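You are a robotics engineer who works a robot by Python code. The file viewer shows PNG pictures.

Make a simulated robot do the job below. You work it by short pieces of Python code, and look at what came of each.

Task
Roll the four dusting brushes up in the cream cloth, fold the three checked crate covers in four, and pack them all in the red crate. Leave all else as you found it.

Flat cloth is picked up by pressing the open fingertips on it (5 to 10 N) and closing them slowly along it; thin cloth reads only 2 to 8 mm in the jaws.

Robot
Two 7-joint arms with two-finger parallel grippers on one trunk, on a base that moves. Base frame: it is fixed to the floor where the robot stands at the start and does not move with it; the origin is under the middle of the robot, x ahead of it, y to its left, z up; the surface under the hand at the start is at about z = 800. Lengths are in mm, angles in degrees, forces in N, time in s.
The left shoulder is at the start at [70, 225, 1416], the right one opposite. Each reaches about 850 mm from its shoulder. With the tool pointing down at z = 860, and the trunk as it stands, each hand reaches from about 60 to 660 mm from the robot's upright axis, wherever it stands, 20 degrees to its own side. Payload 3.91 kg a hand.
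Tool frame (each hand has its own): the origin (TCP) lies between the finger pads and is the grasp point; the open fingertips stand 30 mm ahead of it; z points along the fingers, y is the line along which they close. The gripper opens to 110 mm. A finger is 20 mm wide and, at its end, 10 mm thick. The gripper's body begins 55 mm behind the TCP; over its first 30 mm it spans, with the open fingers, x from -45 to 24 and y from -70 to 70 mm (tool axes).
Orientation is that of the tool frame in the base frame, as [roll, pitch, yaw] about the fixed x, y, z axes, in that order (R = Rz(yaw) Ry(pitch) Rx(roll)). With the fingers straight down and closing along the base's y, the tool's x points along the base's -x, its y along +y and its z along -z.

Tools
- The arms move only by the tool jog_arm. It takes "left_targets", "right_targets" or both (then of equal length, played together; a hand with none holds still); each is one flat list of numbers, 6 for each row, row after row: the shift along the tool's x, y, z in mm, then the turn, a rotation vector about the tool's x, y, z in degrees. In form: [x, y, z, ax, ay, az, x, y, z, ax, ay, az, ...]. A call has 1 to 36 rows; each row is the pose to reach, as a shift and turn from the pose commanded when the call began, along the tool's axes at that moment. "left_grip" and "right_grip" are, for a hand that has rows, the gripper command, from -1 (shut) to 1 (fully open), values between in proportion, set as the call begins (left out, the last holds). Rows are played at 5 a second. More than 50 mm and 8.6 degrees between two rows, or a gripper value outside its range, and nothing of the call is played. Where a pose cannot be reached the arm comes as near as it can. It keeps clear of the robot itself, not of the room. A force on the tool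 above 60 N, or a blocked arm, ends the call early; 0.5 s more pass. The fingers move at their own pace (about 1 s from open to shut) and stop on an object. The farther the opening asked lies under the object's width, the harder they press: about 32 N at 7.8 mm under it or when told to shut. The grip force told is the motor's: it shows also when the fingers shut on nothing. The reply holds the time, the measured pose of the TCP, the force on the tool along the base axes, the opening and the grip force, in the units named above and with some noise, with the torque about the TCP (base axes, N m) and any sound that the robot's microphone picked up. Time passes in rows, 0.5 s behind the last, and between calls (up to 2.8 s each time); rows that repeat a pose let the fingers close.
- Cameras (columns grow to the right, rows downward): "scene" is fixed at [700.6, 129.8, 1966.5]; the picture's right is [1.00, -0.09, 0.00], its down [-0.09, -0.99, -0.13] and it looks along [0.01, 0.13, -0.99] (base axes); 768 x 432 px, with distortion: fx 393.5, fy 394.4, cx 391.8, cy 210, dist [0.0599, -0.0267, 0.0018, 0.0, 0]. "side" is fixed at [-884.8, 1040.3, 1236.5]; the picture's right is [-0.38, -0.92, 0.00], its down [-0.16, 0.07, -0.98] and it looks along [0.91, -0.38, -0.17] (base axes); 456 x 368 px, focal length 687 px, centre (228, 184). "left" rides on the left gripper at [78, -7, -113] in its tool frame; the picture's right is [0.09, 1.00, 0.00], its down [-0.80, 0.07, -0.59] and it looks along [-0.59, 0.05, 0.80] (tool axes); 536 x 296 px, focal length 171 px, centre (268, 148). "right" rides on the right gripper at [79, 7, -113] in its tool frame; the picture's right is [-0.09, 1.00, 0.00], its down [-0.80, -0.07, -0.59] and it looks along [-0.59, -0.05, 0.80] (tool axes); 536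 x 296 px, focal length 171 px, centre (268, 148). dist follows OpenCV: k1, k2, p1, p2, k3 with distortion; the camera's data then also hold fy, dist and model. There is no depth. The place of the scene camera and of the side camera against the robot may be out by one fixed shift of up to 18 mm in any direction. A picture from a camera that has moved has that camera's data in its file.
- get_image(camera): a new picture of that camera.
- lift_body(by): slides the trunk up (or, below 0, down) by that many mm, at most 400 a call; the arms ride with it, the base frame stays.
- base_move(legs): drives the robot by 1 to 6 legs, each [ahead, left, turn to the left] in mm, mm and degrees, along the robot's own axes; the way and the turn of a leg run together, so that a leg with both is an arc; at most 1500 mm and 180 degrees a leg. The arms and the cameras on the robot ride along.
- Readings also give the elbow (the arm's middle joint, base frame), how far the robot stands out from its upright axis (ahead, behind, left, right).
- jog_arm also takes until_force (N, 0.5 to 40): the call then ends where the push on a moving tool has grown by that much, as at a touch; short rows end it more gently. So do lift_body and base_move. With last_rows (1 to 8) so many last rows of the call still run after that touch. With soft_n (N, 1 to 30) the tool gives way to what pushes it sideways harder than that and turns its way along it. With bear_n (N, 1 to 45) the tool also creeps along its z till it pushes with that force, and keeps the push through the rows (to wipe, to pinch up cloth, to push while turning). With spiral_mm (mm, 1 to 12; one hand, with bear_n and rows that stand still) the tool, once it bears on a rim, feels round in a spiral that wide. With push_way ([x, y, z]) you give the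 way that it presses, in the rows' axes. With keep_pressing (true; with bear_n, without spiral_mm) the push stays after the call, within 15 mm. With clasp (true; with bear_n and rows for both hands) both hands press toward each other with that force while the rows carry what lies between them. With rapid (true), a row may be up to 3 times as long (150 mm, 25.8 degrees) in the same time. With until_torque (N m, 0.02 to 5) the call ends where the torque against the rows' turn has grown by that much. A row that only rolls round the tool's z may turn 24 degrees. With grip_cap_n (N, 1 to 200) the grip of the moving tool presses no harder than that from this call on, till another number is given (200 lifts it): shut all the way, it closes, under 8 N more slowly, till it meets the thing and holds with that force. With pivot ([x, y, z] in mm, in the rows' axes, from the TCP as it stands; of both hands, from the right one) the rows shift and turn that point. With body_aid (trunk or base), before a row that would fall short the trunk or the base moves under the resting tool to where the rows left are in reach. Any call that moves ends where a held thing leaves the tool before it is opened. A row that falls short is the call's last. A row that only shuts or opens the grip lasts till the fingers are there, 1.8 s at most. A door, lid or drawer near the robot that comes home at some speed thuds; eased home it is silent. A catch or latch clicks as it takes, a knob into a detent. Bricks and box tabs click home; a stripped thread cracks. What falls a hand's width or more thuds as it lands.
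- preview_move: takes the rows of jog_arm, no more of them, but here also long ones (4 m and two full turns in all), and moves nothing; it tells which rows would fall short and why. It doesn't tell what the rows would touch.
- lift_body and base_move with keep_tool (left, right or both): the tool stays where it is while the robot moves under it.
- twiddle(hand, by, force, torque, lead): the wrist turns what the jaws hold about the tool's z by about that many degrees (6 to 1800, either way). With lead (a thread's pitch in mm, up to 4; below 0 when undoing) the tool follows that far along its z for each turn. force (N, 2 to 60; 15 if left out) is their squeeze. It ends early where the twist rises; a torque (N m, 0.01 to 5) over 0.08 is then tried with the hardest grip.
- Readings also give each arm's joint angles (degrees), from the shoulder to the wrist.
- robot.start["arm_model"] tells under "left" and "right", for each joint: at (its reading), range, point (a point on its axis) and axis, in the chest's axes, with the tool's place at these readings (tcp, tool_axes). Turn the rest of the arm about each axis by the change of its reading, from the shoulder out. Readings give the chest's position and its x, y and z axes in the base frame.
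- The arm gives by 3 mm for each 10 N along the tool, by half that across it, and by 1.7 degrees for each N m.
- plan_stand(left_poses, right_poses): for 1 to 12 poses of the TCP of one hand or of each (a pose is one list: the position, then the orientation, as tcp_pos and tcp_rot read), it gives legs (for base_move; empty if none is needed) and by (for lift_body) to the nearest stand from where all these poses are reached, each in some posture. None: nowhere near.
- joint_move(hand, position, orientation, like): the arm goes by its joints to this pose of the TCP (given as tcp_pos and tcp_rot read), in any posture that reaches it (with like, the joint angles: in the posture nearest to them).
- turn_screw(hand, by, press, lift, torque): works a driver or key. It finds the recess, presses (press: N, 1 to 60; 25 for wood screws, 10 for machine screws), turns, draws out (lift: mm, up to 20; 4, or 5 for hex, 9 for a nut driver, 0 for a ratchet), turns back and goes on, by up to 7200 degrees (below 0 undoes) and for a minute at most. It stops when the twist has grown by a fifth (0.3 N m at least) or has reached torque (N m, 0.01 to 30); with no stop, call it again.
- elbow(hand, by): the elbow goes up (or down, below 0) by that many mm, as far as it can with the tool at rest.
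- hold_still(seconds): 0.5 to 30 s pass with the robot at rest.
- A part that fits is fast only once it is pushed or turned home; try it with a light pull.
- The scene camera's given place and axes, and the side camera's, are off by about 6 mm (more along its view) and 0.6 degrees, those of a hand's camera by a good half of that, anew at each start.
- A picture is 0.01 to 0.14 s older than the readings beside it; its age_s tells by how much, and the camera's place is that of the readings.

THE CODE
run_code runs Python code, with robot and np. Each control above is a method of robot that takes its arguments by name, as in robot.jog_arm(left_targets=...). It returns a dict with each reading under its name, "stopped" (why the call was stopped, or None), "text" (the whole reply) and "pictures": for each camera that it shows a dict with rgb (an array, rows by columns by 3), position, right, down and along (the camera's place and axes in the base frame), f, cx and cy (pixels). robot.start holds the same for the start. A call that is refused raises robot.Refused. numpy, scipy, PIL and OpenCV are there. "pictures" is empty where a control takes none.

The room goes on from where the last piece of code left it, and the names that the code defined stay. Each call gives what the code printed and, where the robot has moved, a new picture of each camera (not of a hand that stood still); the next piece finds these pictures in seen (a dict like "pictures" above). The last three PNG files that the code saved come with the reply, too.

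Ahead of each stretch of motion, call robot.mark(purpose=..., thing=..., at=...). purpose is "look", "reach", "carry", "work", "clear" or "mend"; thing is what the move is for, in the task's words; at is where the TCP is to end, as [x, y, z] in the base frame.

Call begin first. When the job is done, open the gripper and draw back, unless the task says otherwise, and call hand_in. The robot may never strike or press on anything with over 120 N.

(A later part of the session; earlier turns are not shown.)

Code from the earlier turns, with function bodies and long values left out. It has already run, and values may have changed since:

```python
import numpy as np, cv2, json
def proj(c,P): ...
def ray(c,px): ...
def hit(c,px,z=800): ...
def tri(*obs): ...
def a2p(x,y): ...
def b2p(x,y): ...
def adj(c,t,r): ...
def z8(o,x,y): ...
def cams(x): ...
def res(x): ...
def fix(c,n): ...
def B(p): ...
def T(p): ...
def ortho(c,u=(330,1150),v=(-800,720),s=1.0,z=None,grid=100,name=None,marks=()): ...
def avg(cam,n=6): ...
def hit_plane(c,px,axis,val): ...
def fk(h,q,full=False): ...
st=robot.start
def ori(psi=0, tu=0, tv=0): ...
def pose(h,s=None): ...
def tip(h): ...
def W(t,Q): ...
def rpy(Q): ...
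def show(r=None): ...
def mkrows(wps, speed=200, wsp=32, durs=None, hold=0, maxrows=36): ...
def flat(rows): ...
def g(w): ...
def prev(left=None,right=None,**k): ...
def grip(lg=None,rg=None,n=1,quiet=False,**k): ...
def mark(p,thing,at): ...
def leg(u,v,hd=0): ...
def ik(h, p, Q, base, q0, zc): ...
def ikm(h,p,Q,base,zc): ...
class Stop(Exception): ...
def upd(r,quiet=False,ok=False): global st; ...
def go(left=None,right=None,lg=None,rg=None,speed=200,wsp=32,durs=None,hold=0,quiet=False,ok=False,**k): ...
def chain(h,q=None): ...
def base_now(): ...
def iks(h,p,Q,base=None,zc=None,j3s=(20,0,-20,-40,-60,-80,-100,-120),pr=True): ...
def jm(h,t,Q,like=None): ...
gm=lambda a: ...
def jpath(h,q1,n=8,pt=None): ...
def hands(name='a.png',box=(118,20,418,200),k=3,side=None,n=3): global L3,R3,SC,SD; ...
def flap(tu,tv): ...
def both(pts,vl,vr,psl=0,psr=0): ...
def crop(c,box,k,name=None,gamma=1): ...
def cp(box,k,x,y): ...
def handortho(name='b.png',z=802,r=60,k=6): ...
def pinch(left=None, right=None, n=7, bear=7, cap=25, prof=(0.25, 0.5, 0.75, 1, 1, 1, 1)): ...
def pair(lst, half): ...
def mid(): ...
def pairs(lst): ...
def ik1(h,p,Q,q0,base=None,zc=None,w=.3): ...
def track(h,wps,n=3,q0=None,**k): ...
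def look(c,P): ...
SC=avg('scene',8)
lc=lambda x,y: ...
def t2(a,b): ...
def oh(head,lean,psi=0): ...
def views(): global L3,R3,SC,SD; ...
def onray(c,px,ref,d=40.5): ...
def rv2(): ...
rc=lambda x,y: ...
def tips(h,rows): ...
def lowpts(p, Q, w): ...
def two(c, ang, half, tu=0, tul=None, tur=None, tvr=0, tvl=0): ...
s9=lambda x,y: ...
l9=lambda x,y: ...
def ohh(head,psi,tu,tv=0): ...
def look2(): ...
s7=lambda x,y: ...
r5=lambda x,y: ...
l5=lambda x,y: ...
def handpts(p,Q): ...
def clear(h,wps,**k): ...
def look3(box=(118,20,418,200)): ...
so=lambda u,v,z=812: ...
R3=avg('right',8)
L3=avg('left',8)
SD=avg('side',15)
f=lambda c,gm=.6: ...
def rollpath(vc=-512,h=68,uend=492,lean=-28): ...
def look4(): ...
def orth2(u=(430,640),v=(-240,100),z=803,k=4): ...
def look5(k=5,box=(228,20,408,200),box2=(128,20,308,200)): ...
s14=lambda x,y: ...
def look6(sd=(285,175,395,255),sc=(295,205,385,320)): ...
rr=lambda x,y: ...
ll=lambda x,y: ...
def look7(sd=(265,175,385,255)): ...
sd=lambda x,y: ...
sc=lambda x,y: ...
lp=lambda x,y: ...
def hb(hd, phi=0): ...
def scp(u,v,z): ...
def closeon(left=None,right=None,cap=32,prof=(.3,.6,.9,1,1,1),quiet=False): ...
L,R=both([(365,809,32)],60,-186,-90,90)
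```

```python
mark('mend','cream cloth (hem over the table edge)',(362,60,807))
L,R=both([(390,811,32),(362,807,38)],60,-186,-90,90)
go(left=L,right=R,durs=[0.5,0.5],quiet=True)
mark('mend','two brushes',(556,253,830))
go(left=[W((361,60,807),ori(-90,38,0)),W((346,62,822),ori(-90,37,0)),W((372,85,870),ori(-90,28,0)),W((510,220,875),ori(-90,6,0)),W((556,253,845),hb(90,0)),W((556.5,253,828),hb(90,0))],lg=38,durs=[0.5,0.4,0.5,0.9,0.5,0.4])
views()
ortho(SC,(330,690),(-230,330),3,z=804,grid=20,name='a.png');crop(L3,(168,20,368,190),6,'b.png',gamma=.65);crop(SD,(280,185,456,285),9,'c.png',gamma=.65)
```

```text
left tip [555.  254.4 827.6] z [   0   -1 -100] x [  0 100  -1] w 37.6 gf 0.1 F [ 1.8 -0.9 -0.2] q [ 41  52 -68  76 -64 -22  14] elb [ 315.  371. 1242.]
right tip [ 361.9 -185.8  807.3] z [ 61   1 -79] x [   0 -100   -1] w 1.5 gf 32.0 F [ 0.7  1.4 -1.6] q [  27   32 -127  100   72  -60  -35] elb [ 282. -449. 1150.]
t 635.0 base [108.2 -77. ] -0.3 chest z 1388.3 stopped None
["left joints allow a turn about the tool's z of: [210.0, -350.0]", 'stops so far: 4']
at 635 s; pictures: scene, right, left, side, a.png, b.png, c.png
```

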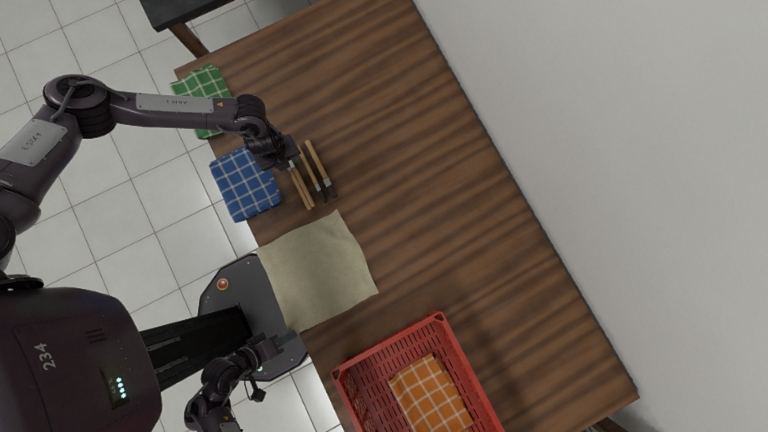

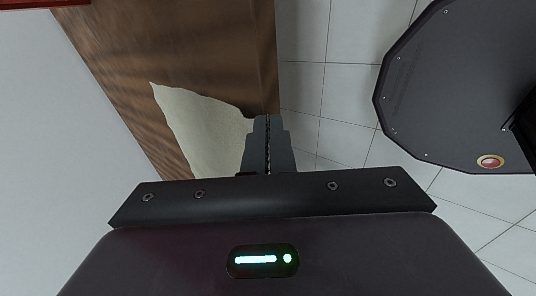

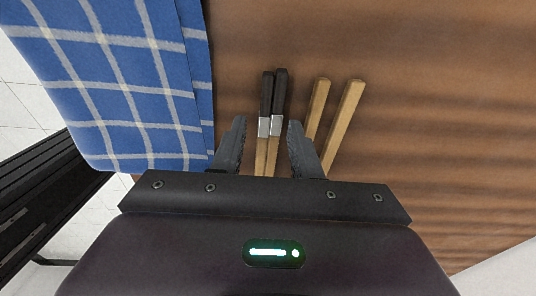

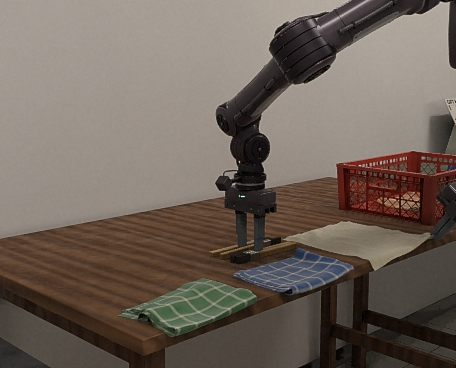

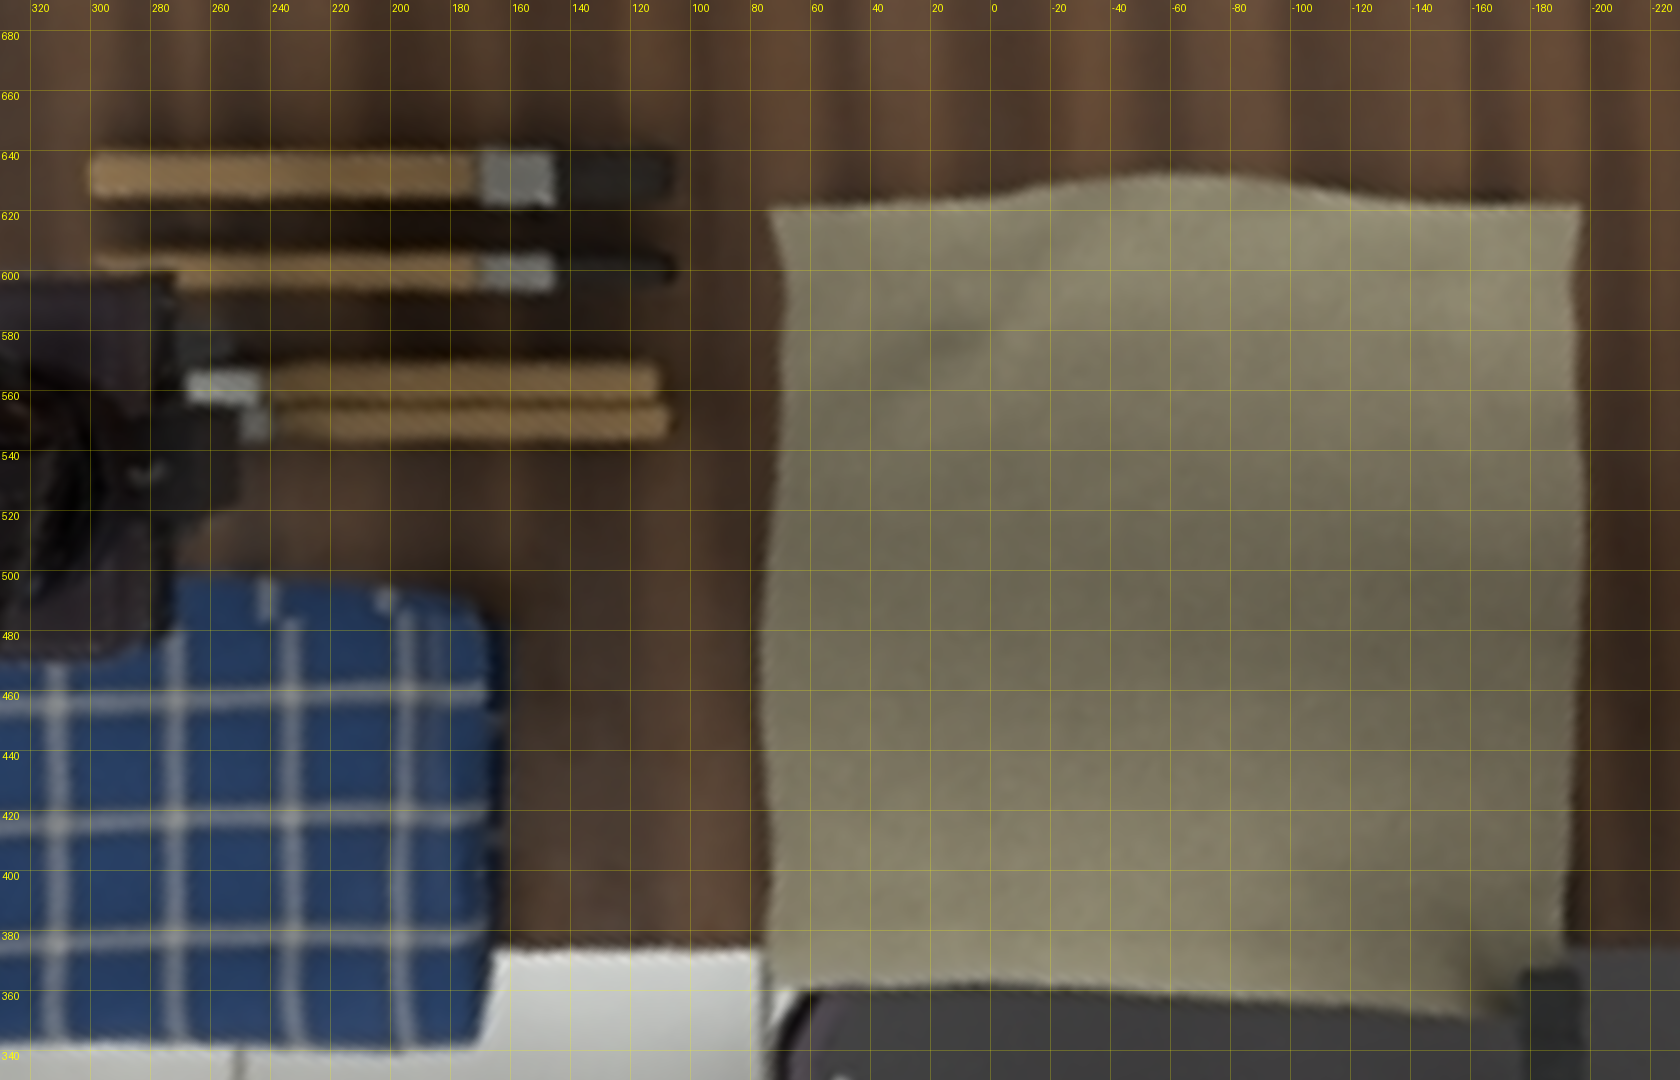

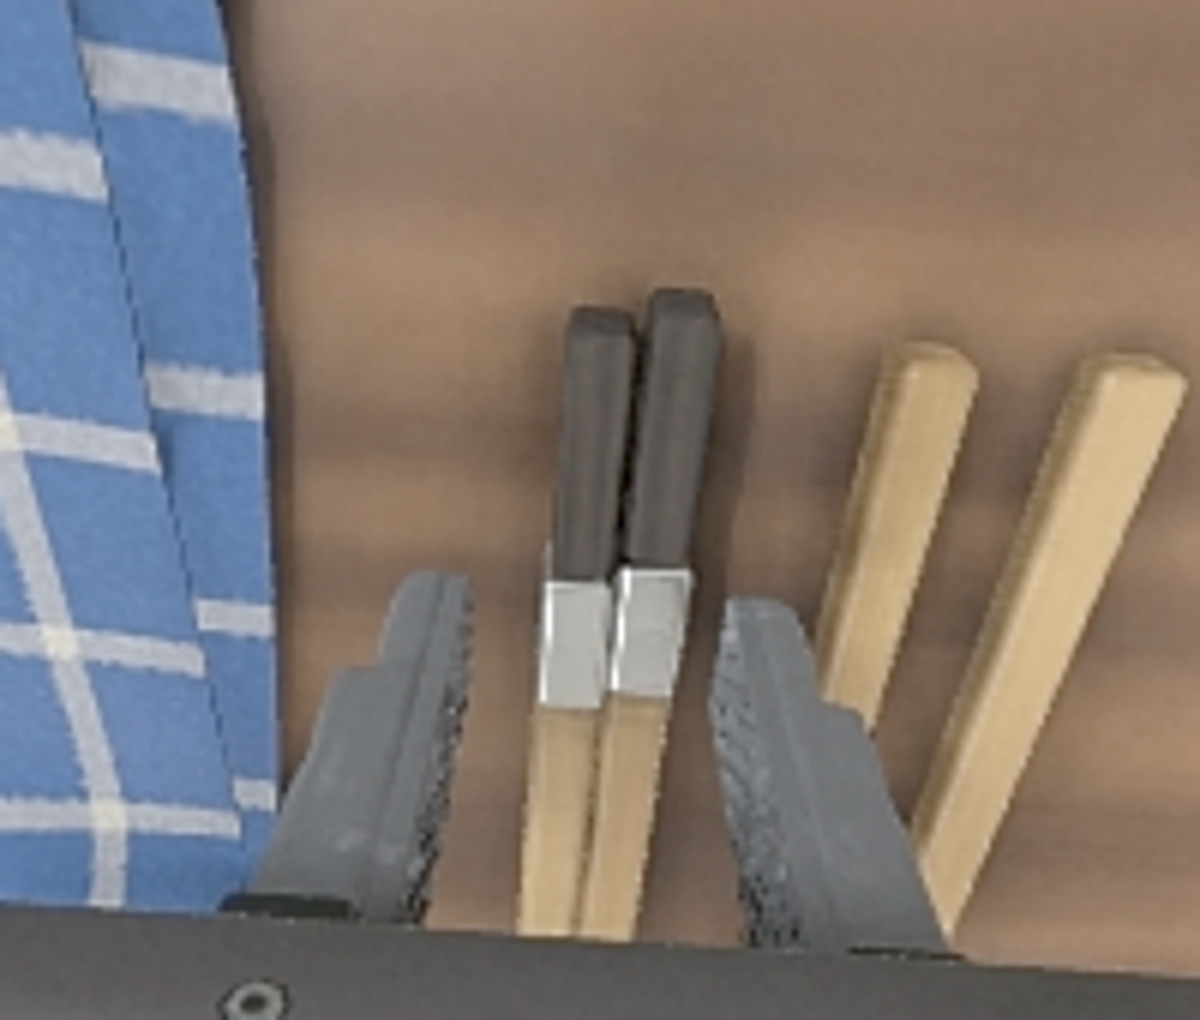

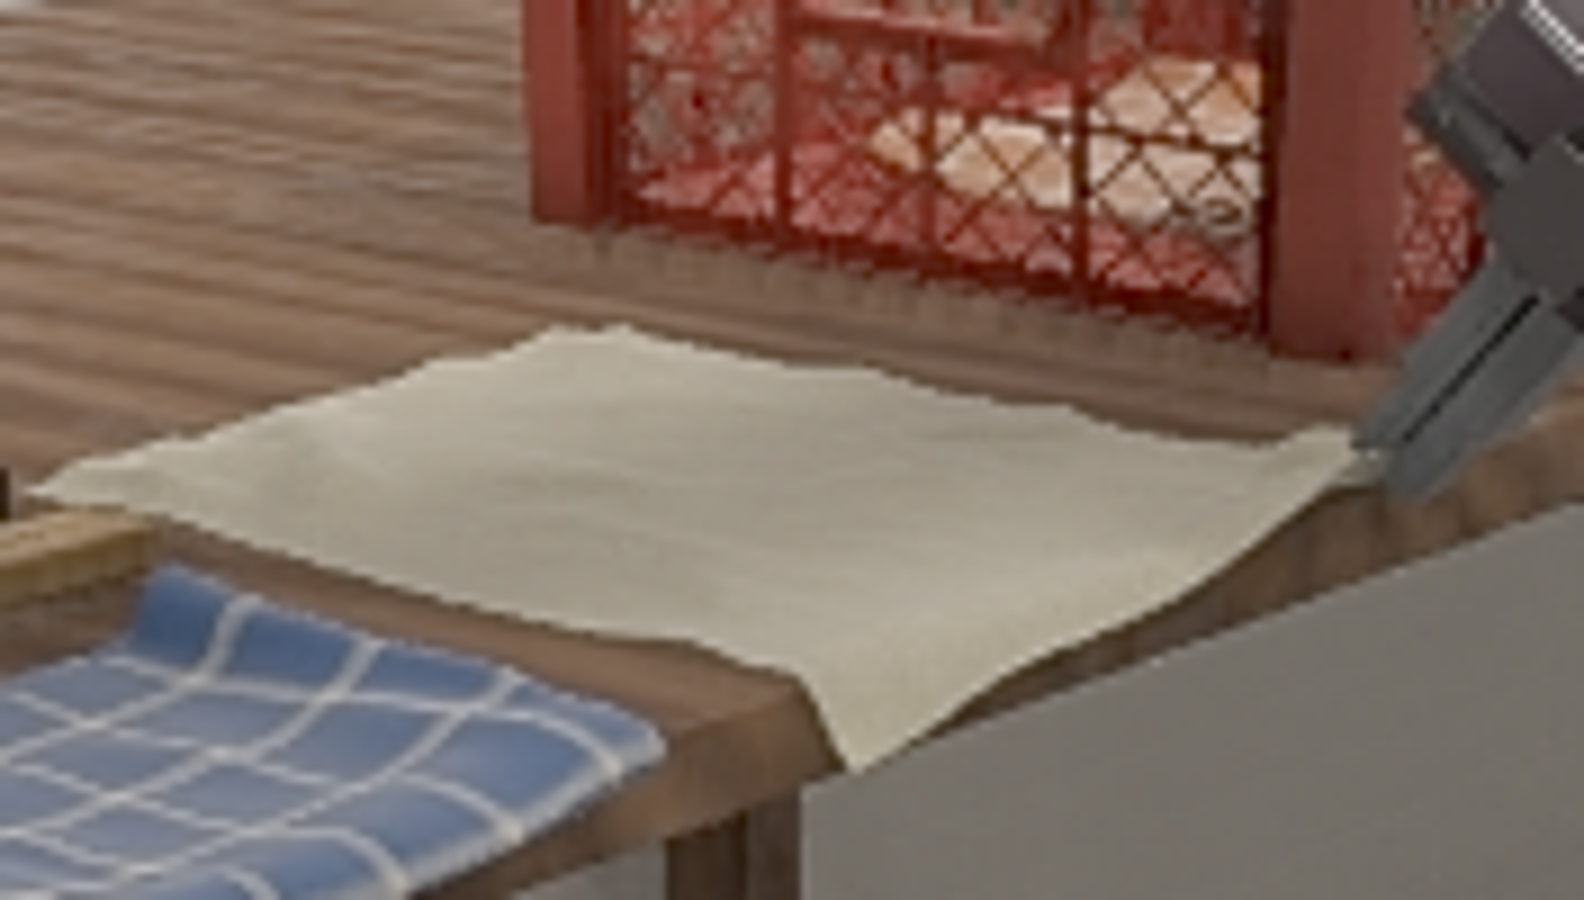

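```python
go(left=[W((557,252,806),hb(90,0))],durs=[0.6],quiet=True)
grip(lg=0,grip_cap_n=22,quiet=True)
print(st['left_grip_width'])
mark('carry','two brushes (back on the cream cloth)',(424,-16,808.5))
go(left=[W((552,240,842),hb(90,0)),W((450,20,850),hb(90,0)),W((424,-16,828),hb(90,0)),W((424,-16,808.5),hb(90,0))],durs=[0.5,1.1,0.5,0.6])
views();crop(L3,(168,20,368,190),6,'b.png',gamma=.65);crop(SD,(280,185,456,285),9,'c.png',gamma=.65)
```

```text
22.9
left tip [424.5 -16.  808.2] z [   0    0 -100] x [  0 100   0] w 22.9 gf 19.4 F [ 5.  -2.3 -0.7] q [ 38  26 -83  91 -68 -46  52] elb [ 350.  264. 1171.]
right tip [ 361.8 -186.7  807.2] z [ 61   1 -79] x [   0 -100   -1] w 1.5 gf 31.9 F [ 0.6  1.5 -1.6] q [  27   32 -127  100   72  -60  -34] elb [ 282. -449. 1150.]
t 645.9 base [108.2 -77. ] -0.3 chest z 1388.3 stopped None
["left joints allow a turn about the tool's z of: [260.0, -290.0]", 'stops so far: 4']
at 649 s; pictures: scene, left, side, b.png, c.png
```

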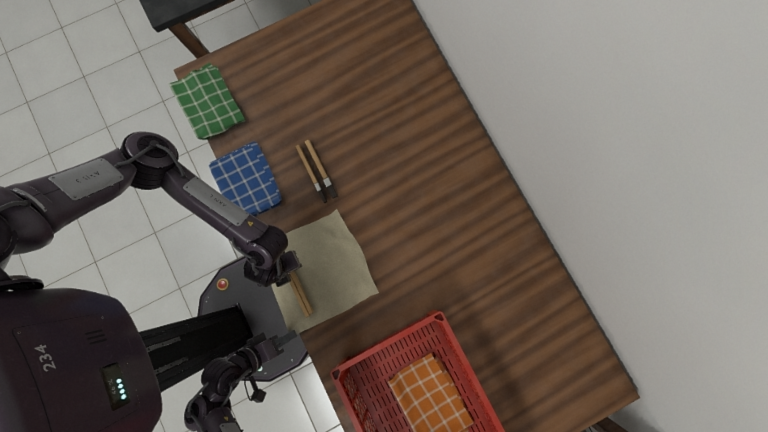

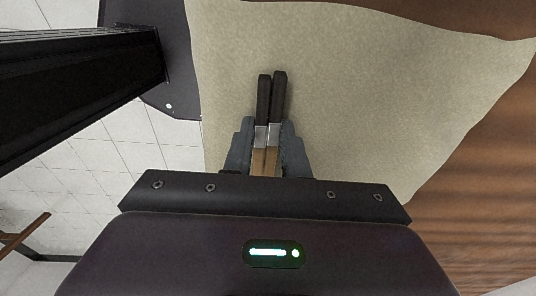

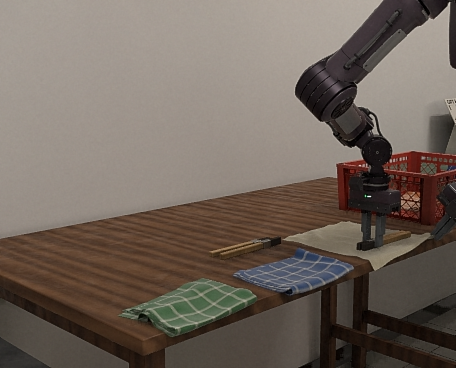

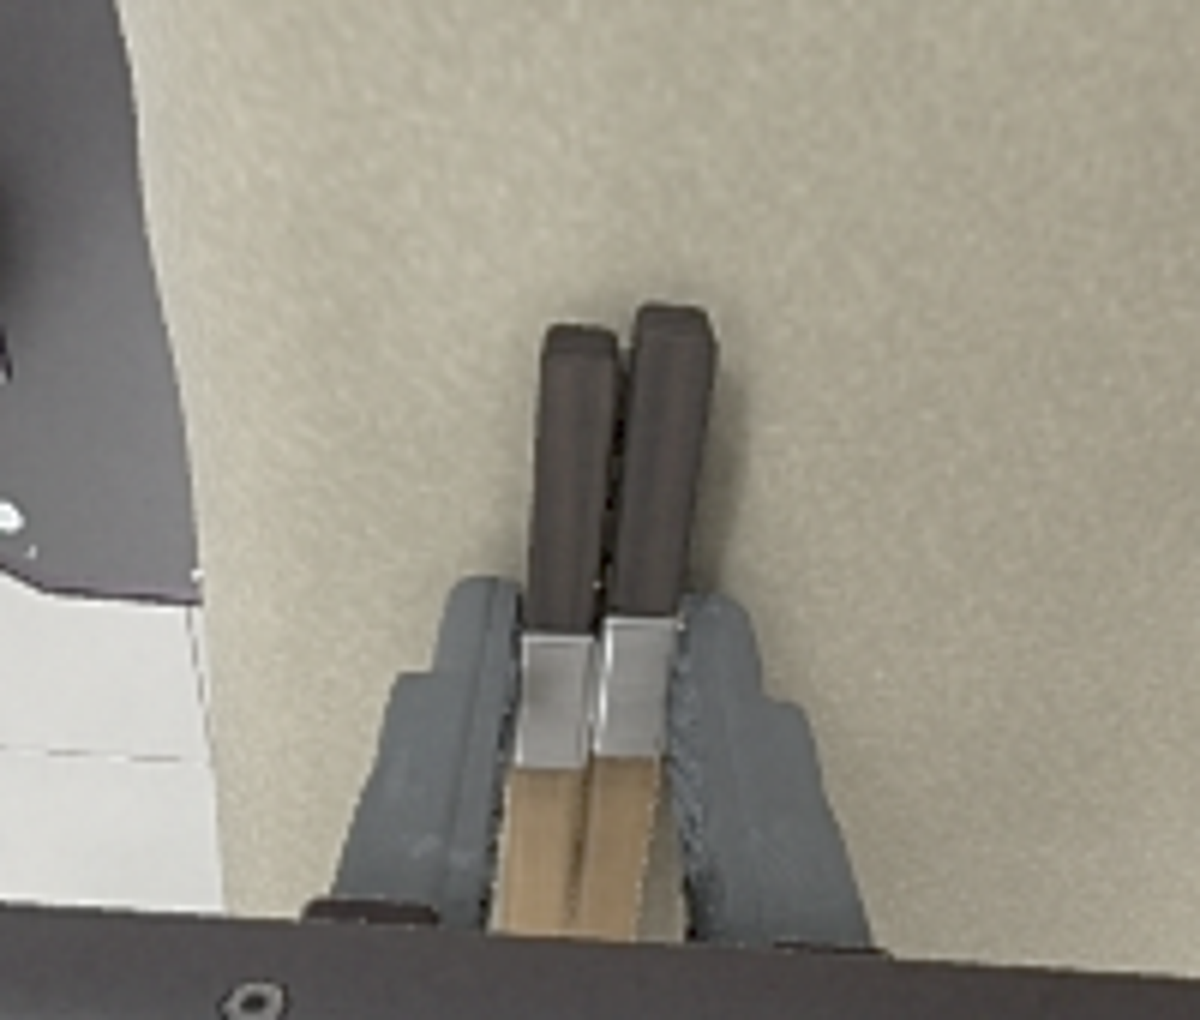

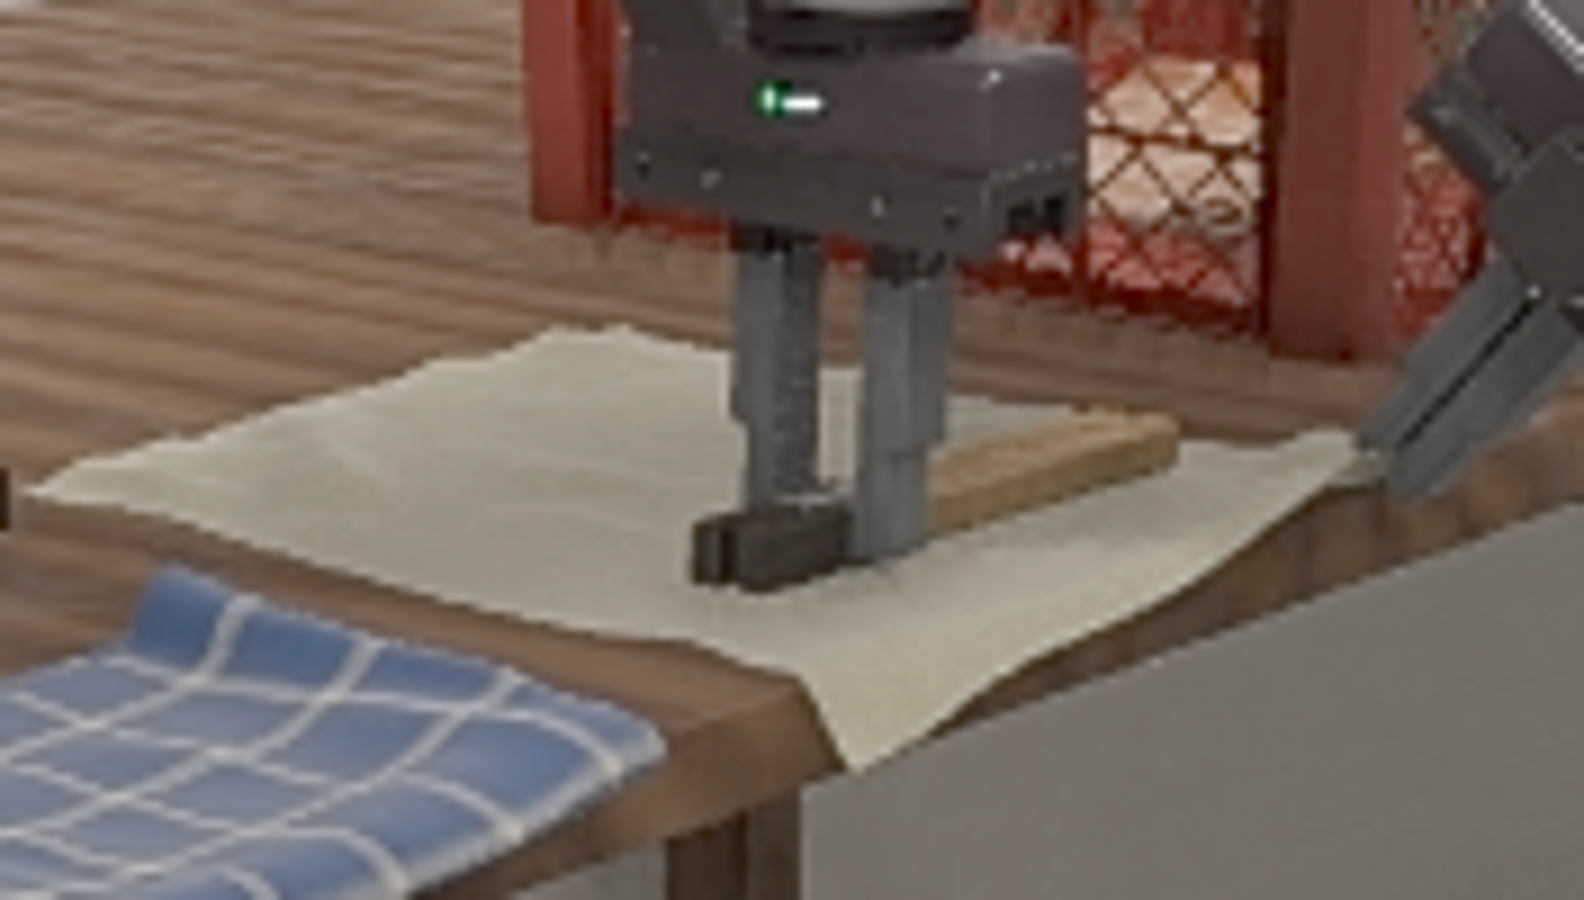

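```python
mark('reach','two brushes',(617.5,158,828))
go(left=[W((424,-16,809.5),hb(90,0)),W((428,-12,848),hb(90,0))],lg=32,durs=[0.4,0.4],quiet=True)
go(left=[W((590,135,866),hb(90,0)),W((617.5,158,845),hb(90,0)),W((617.5,158,827),hb(90,0))],lg=60,durs=[1.0,0.4,0.4])
views();crop(L3,(168,0,368,190),6,'b.png',gamma=.65);ortho(SC,(330,690),(-230,330),3,z=812,grid=20,name='a.png')
```

```text
left tip [617.2 158.9 827.2] z [   0    0 -100] x [  0 100   0] w 59.8 gf 0.1 F [ 1.6 -2.  -0.4] q [ 54  34 -80  62 -65 -20  21] elb [ 390.  297. 1239.]
right tip [ 361.8 -186.2  807.2] z [ 61   1 -79] x [   0 -100   -1] w 1.5 gf 31.5 F [ 0.4  1.5 -1.3] q [  27   32 -127  100   72  -60  -35] elb [ 282. -449. 1150.]
t 653.0 base [108.1 -77. ] -0.3 chest z 1388.7 stopped None
["left joints allow a turn about the tool's z of: [230.0, -310.0]", 'stops so far: 4']
at 653 s; pictures: scene, left, side, b.png, a.png
```

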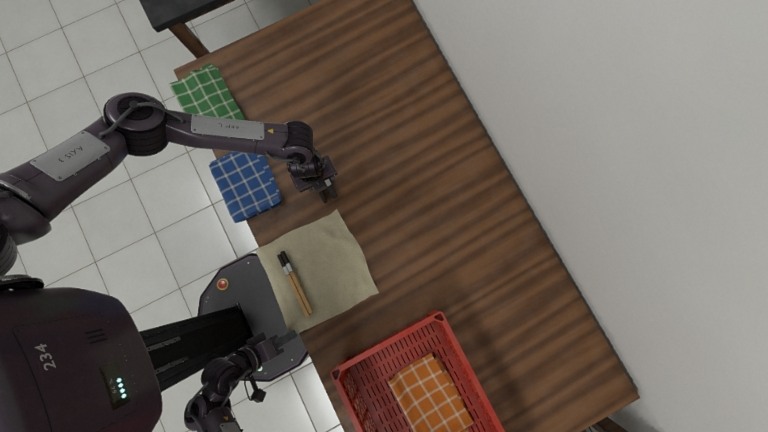

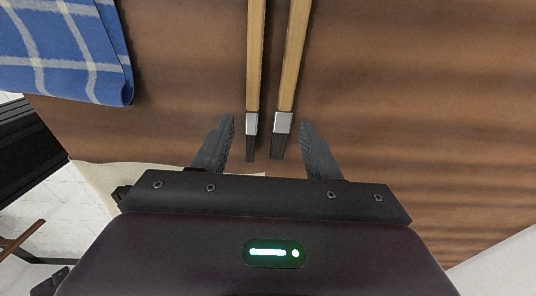

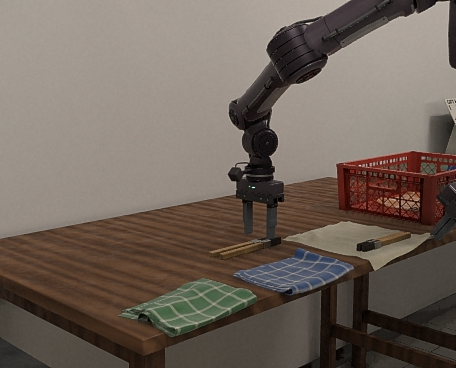

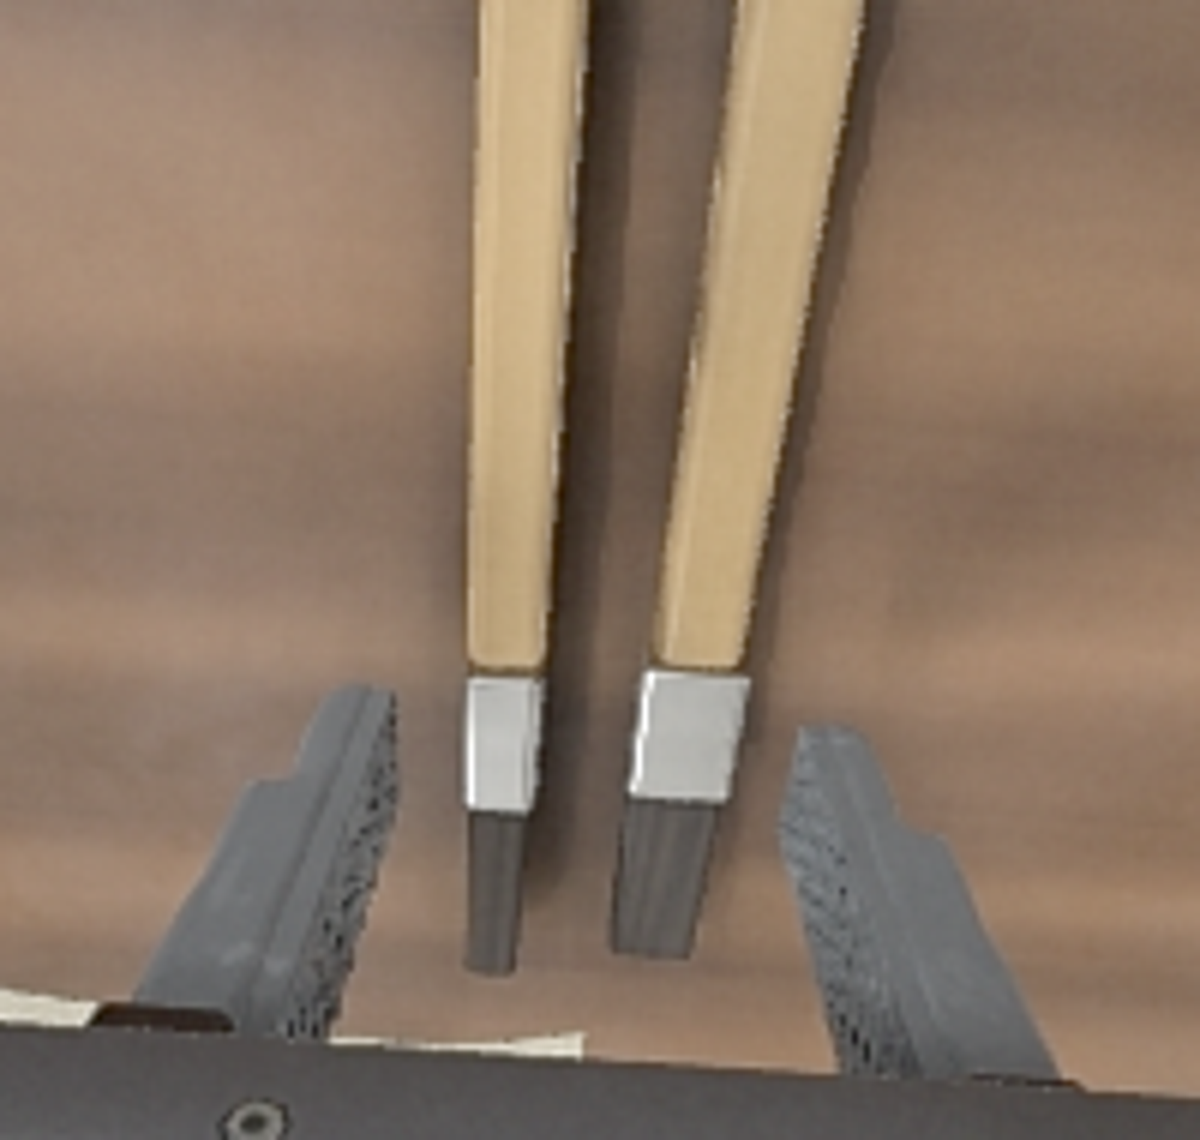

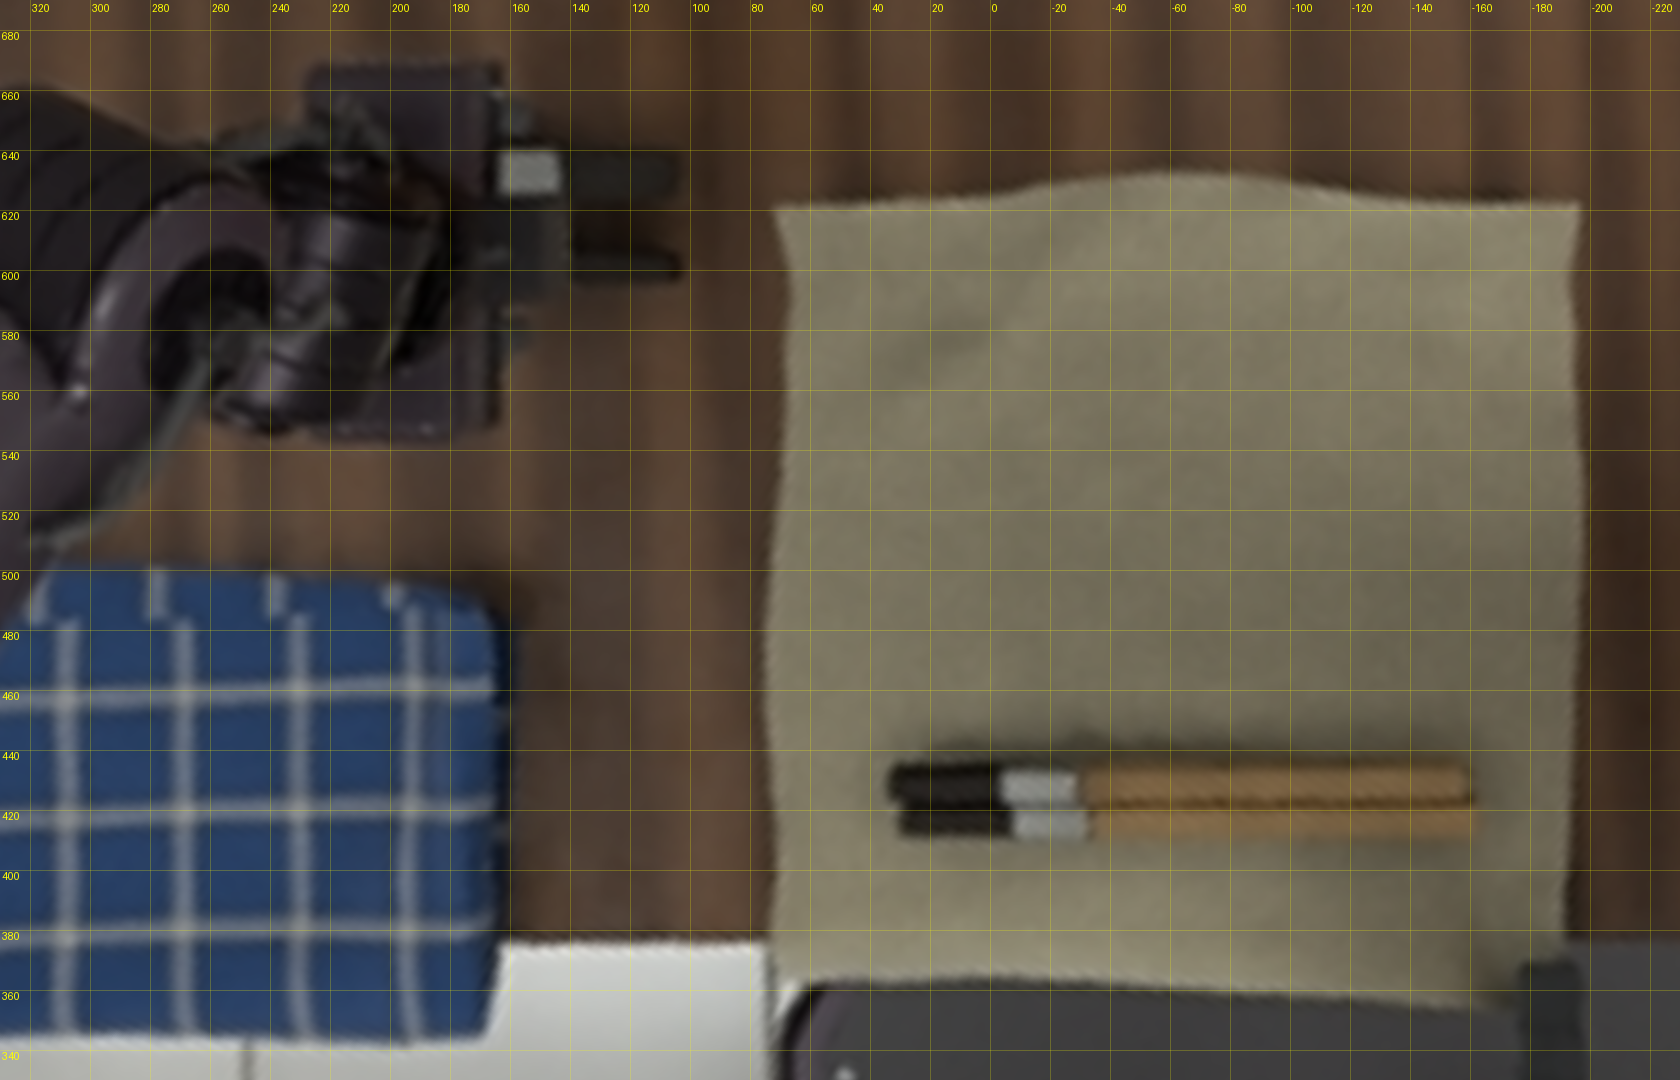

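```python
go(left=[W((618.5,159,803.5),hb(90,0))],durs=[0.6],quiet=True)
grip(lg=0,grip_cap_n=22)
views();crop(L3,(168,0,368,190),6,'b.png',gamma=.65)
```

```text
left tip [618.5 158.7 803.1] z [   0    0 -100] x [  0 100   0] w 29.0 gf 20.8 F [ 2.2 -2.2 -1.2] q [ 53  31 -81  56 -62 -19  18] elb [ 392.  286. 1229.]
right tip [ 361.9 -186.2  807.2] z [ 61   1 -79] x [   0 -100   -1] w 1.5 gf 31.5 F [ 0.4  1.6 -1.2] q [  27   32 -127  100   72  -60  -35] elb [ 282. -449. 1150.]
t 659.1 base [108.2 -77. ] -0.3 chest z 1388.7 stopped None
["left joints allow a turn about the tool's z of: [230.0, -310.0]", 'stops so far: 4']
at 662 s; pictures: scene, left, side, b.png
```

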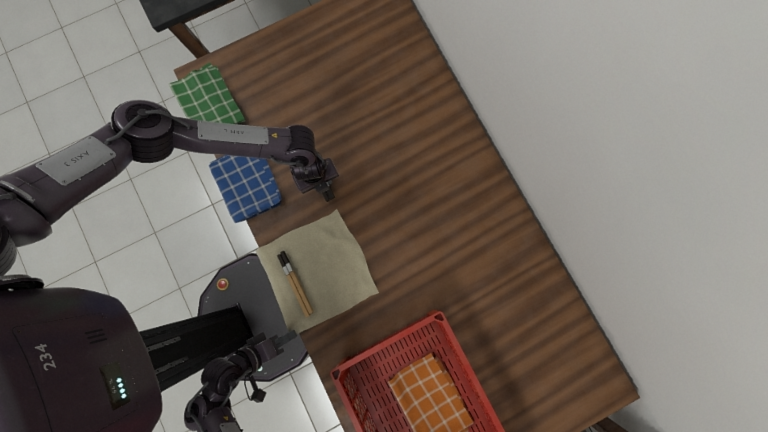

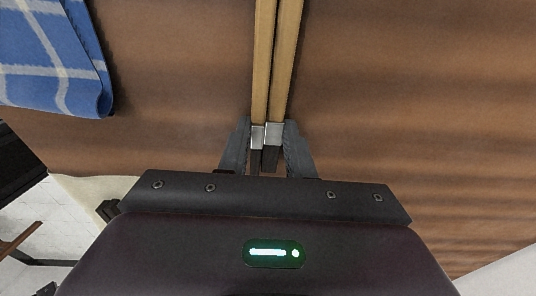

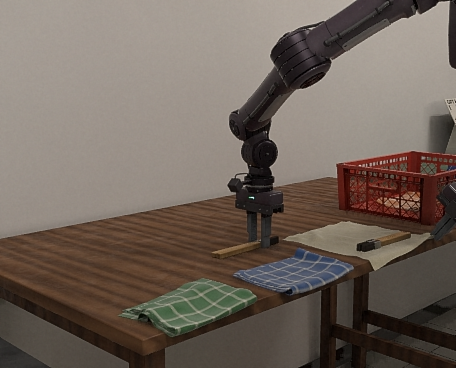

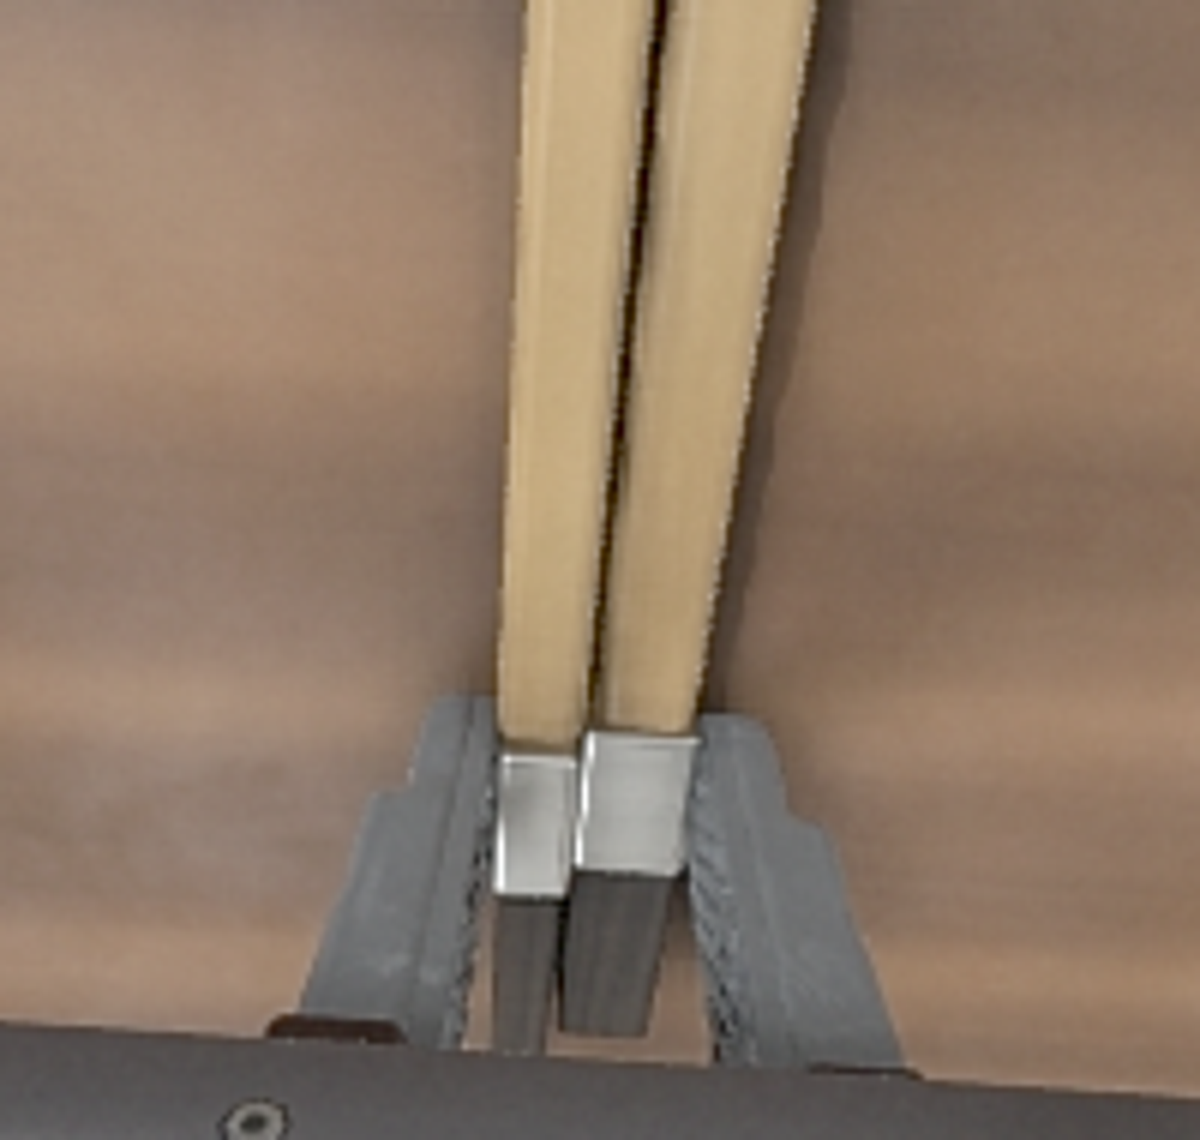

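```python
mark('carry','two brushes (back on the cream cloth)',(465,-107,806))
go(left=[W((614,148,838),hb(90,0)),W((495,-72,848),hb(90,0)),W((465,-107,826),hb(90,0)),W((465,-107,806),hb(90,0))],durs=[0.5,1.3,0.5,0.6])
views();crop(L3,(148,0,368,190),6,'b.png',gamma=.65);crop(SD,(300,195,456,285),10,'c.png',gamma=.65)
print('corner',t2((SD,(280+852/9-.5,185+770/9-.5)),(SC,scp(362,76,790))))
```

```text
left tip [ 466.  -107.9  806.1] z [   0    0 -100] x [  0 100   0] w 29.0 gf 20.5 F [ 2.8 -0.3 -1.1] q [ 45   7 -87  71 -69 -40  54] elb [ 390.  166. 1177.]
right tip [ 361.8 -187.1  807.1] z [ 61   1 -79] x [   0 -100   -1] w 1.5 gf 32.6 F [ 0.4  2.  -1.3] q [  27   32 -127  101   73  -60  -35] elb [ 282. -449. 1149.]
t 665.9 base [108.2 -77. ] -0.3 chest z 1387.7 stopped None
["left joints allow a turn about the tool's z of: [270.0, -250.0]", 'stops so far: 4']
corner (array([358.,  76., 783.]), array([1.9, 1.9]))
at 669 s; pictures: scene, left, side, b.png, c.png
```

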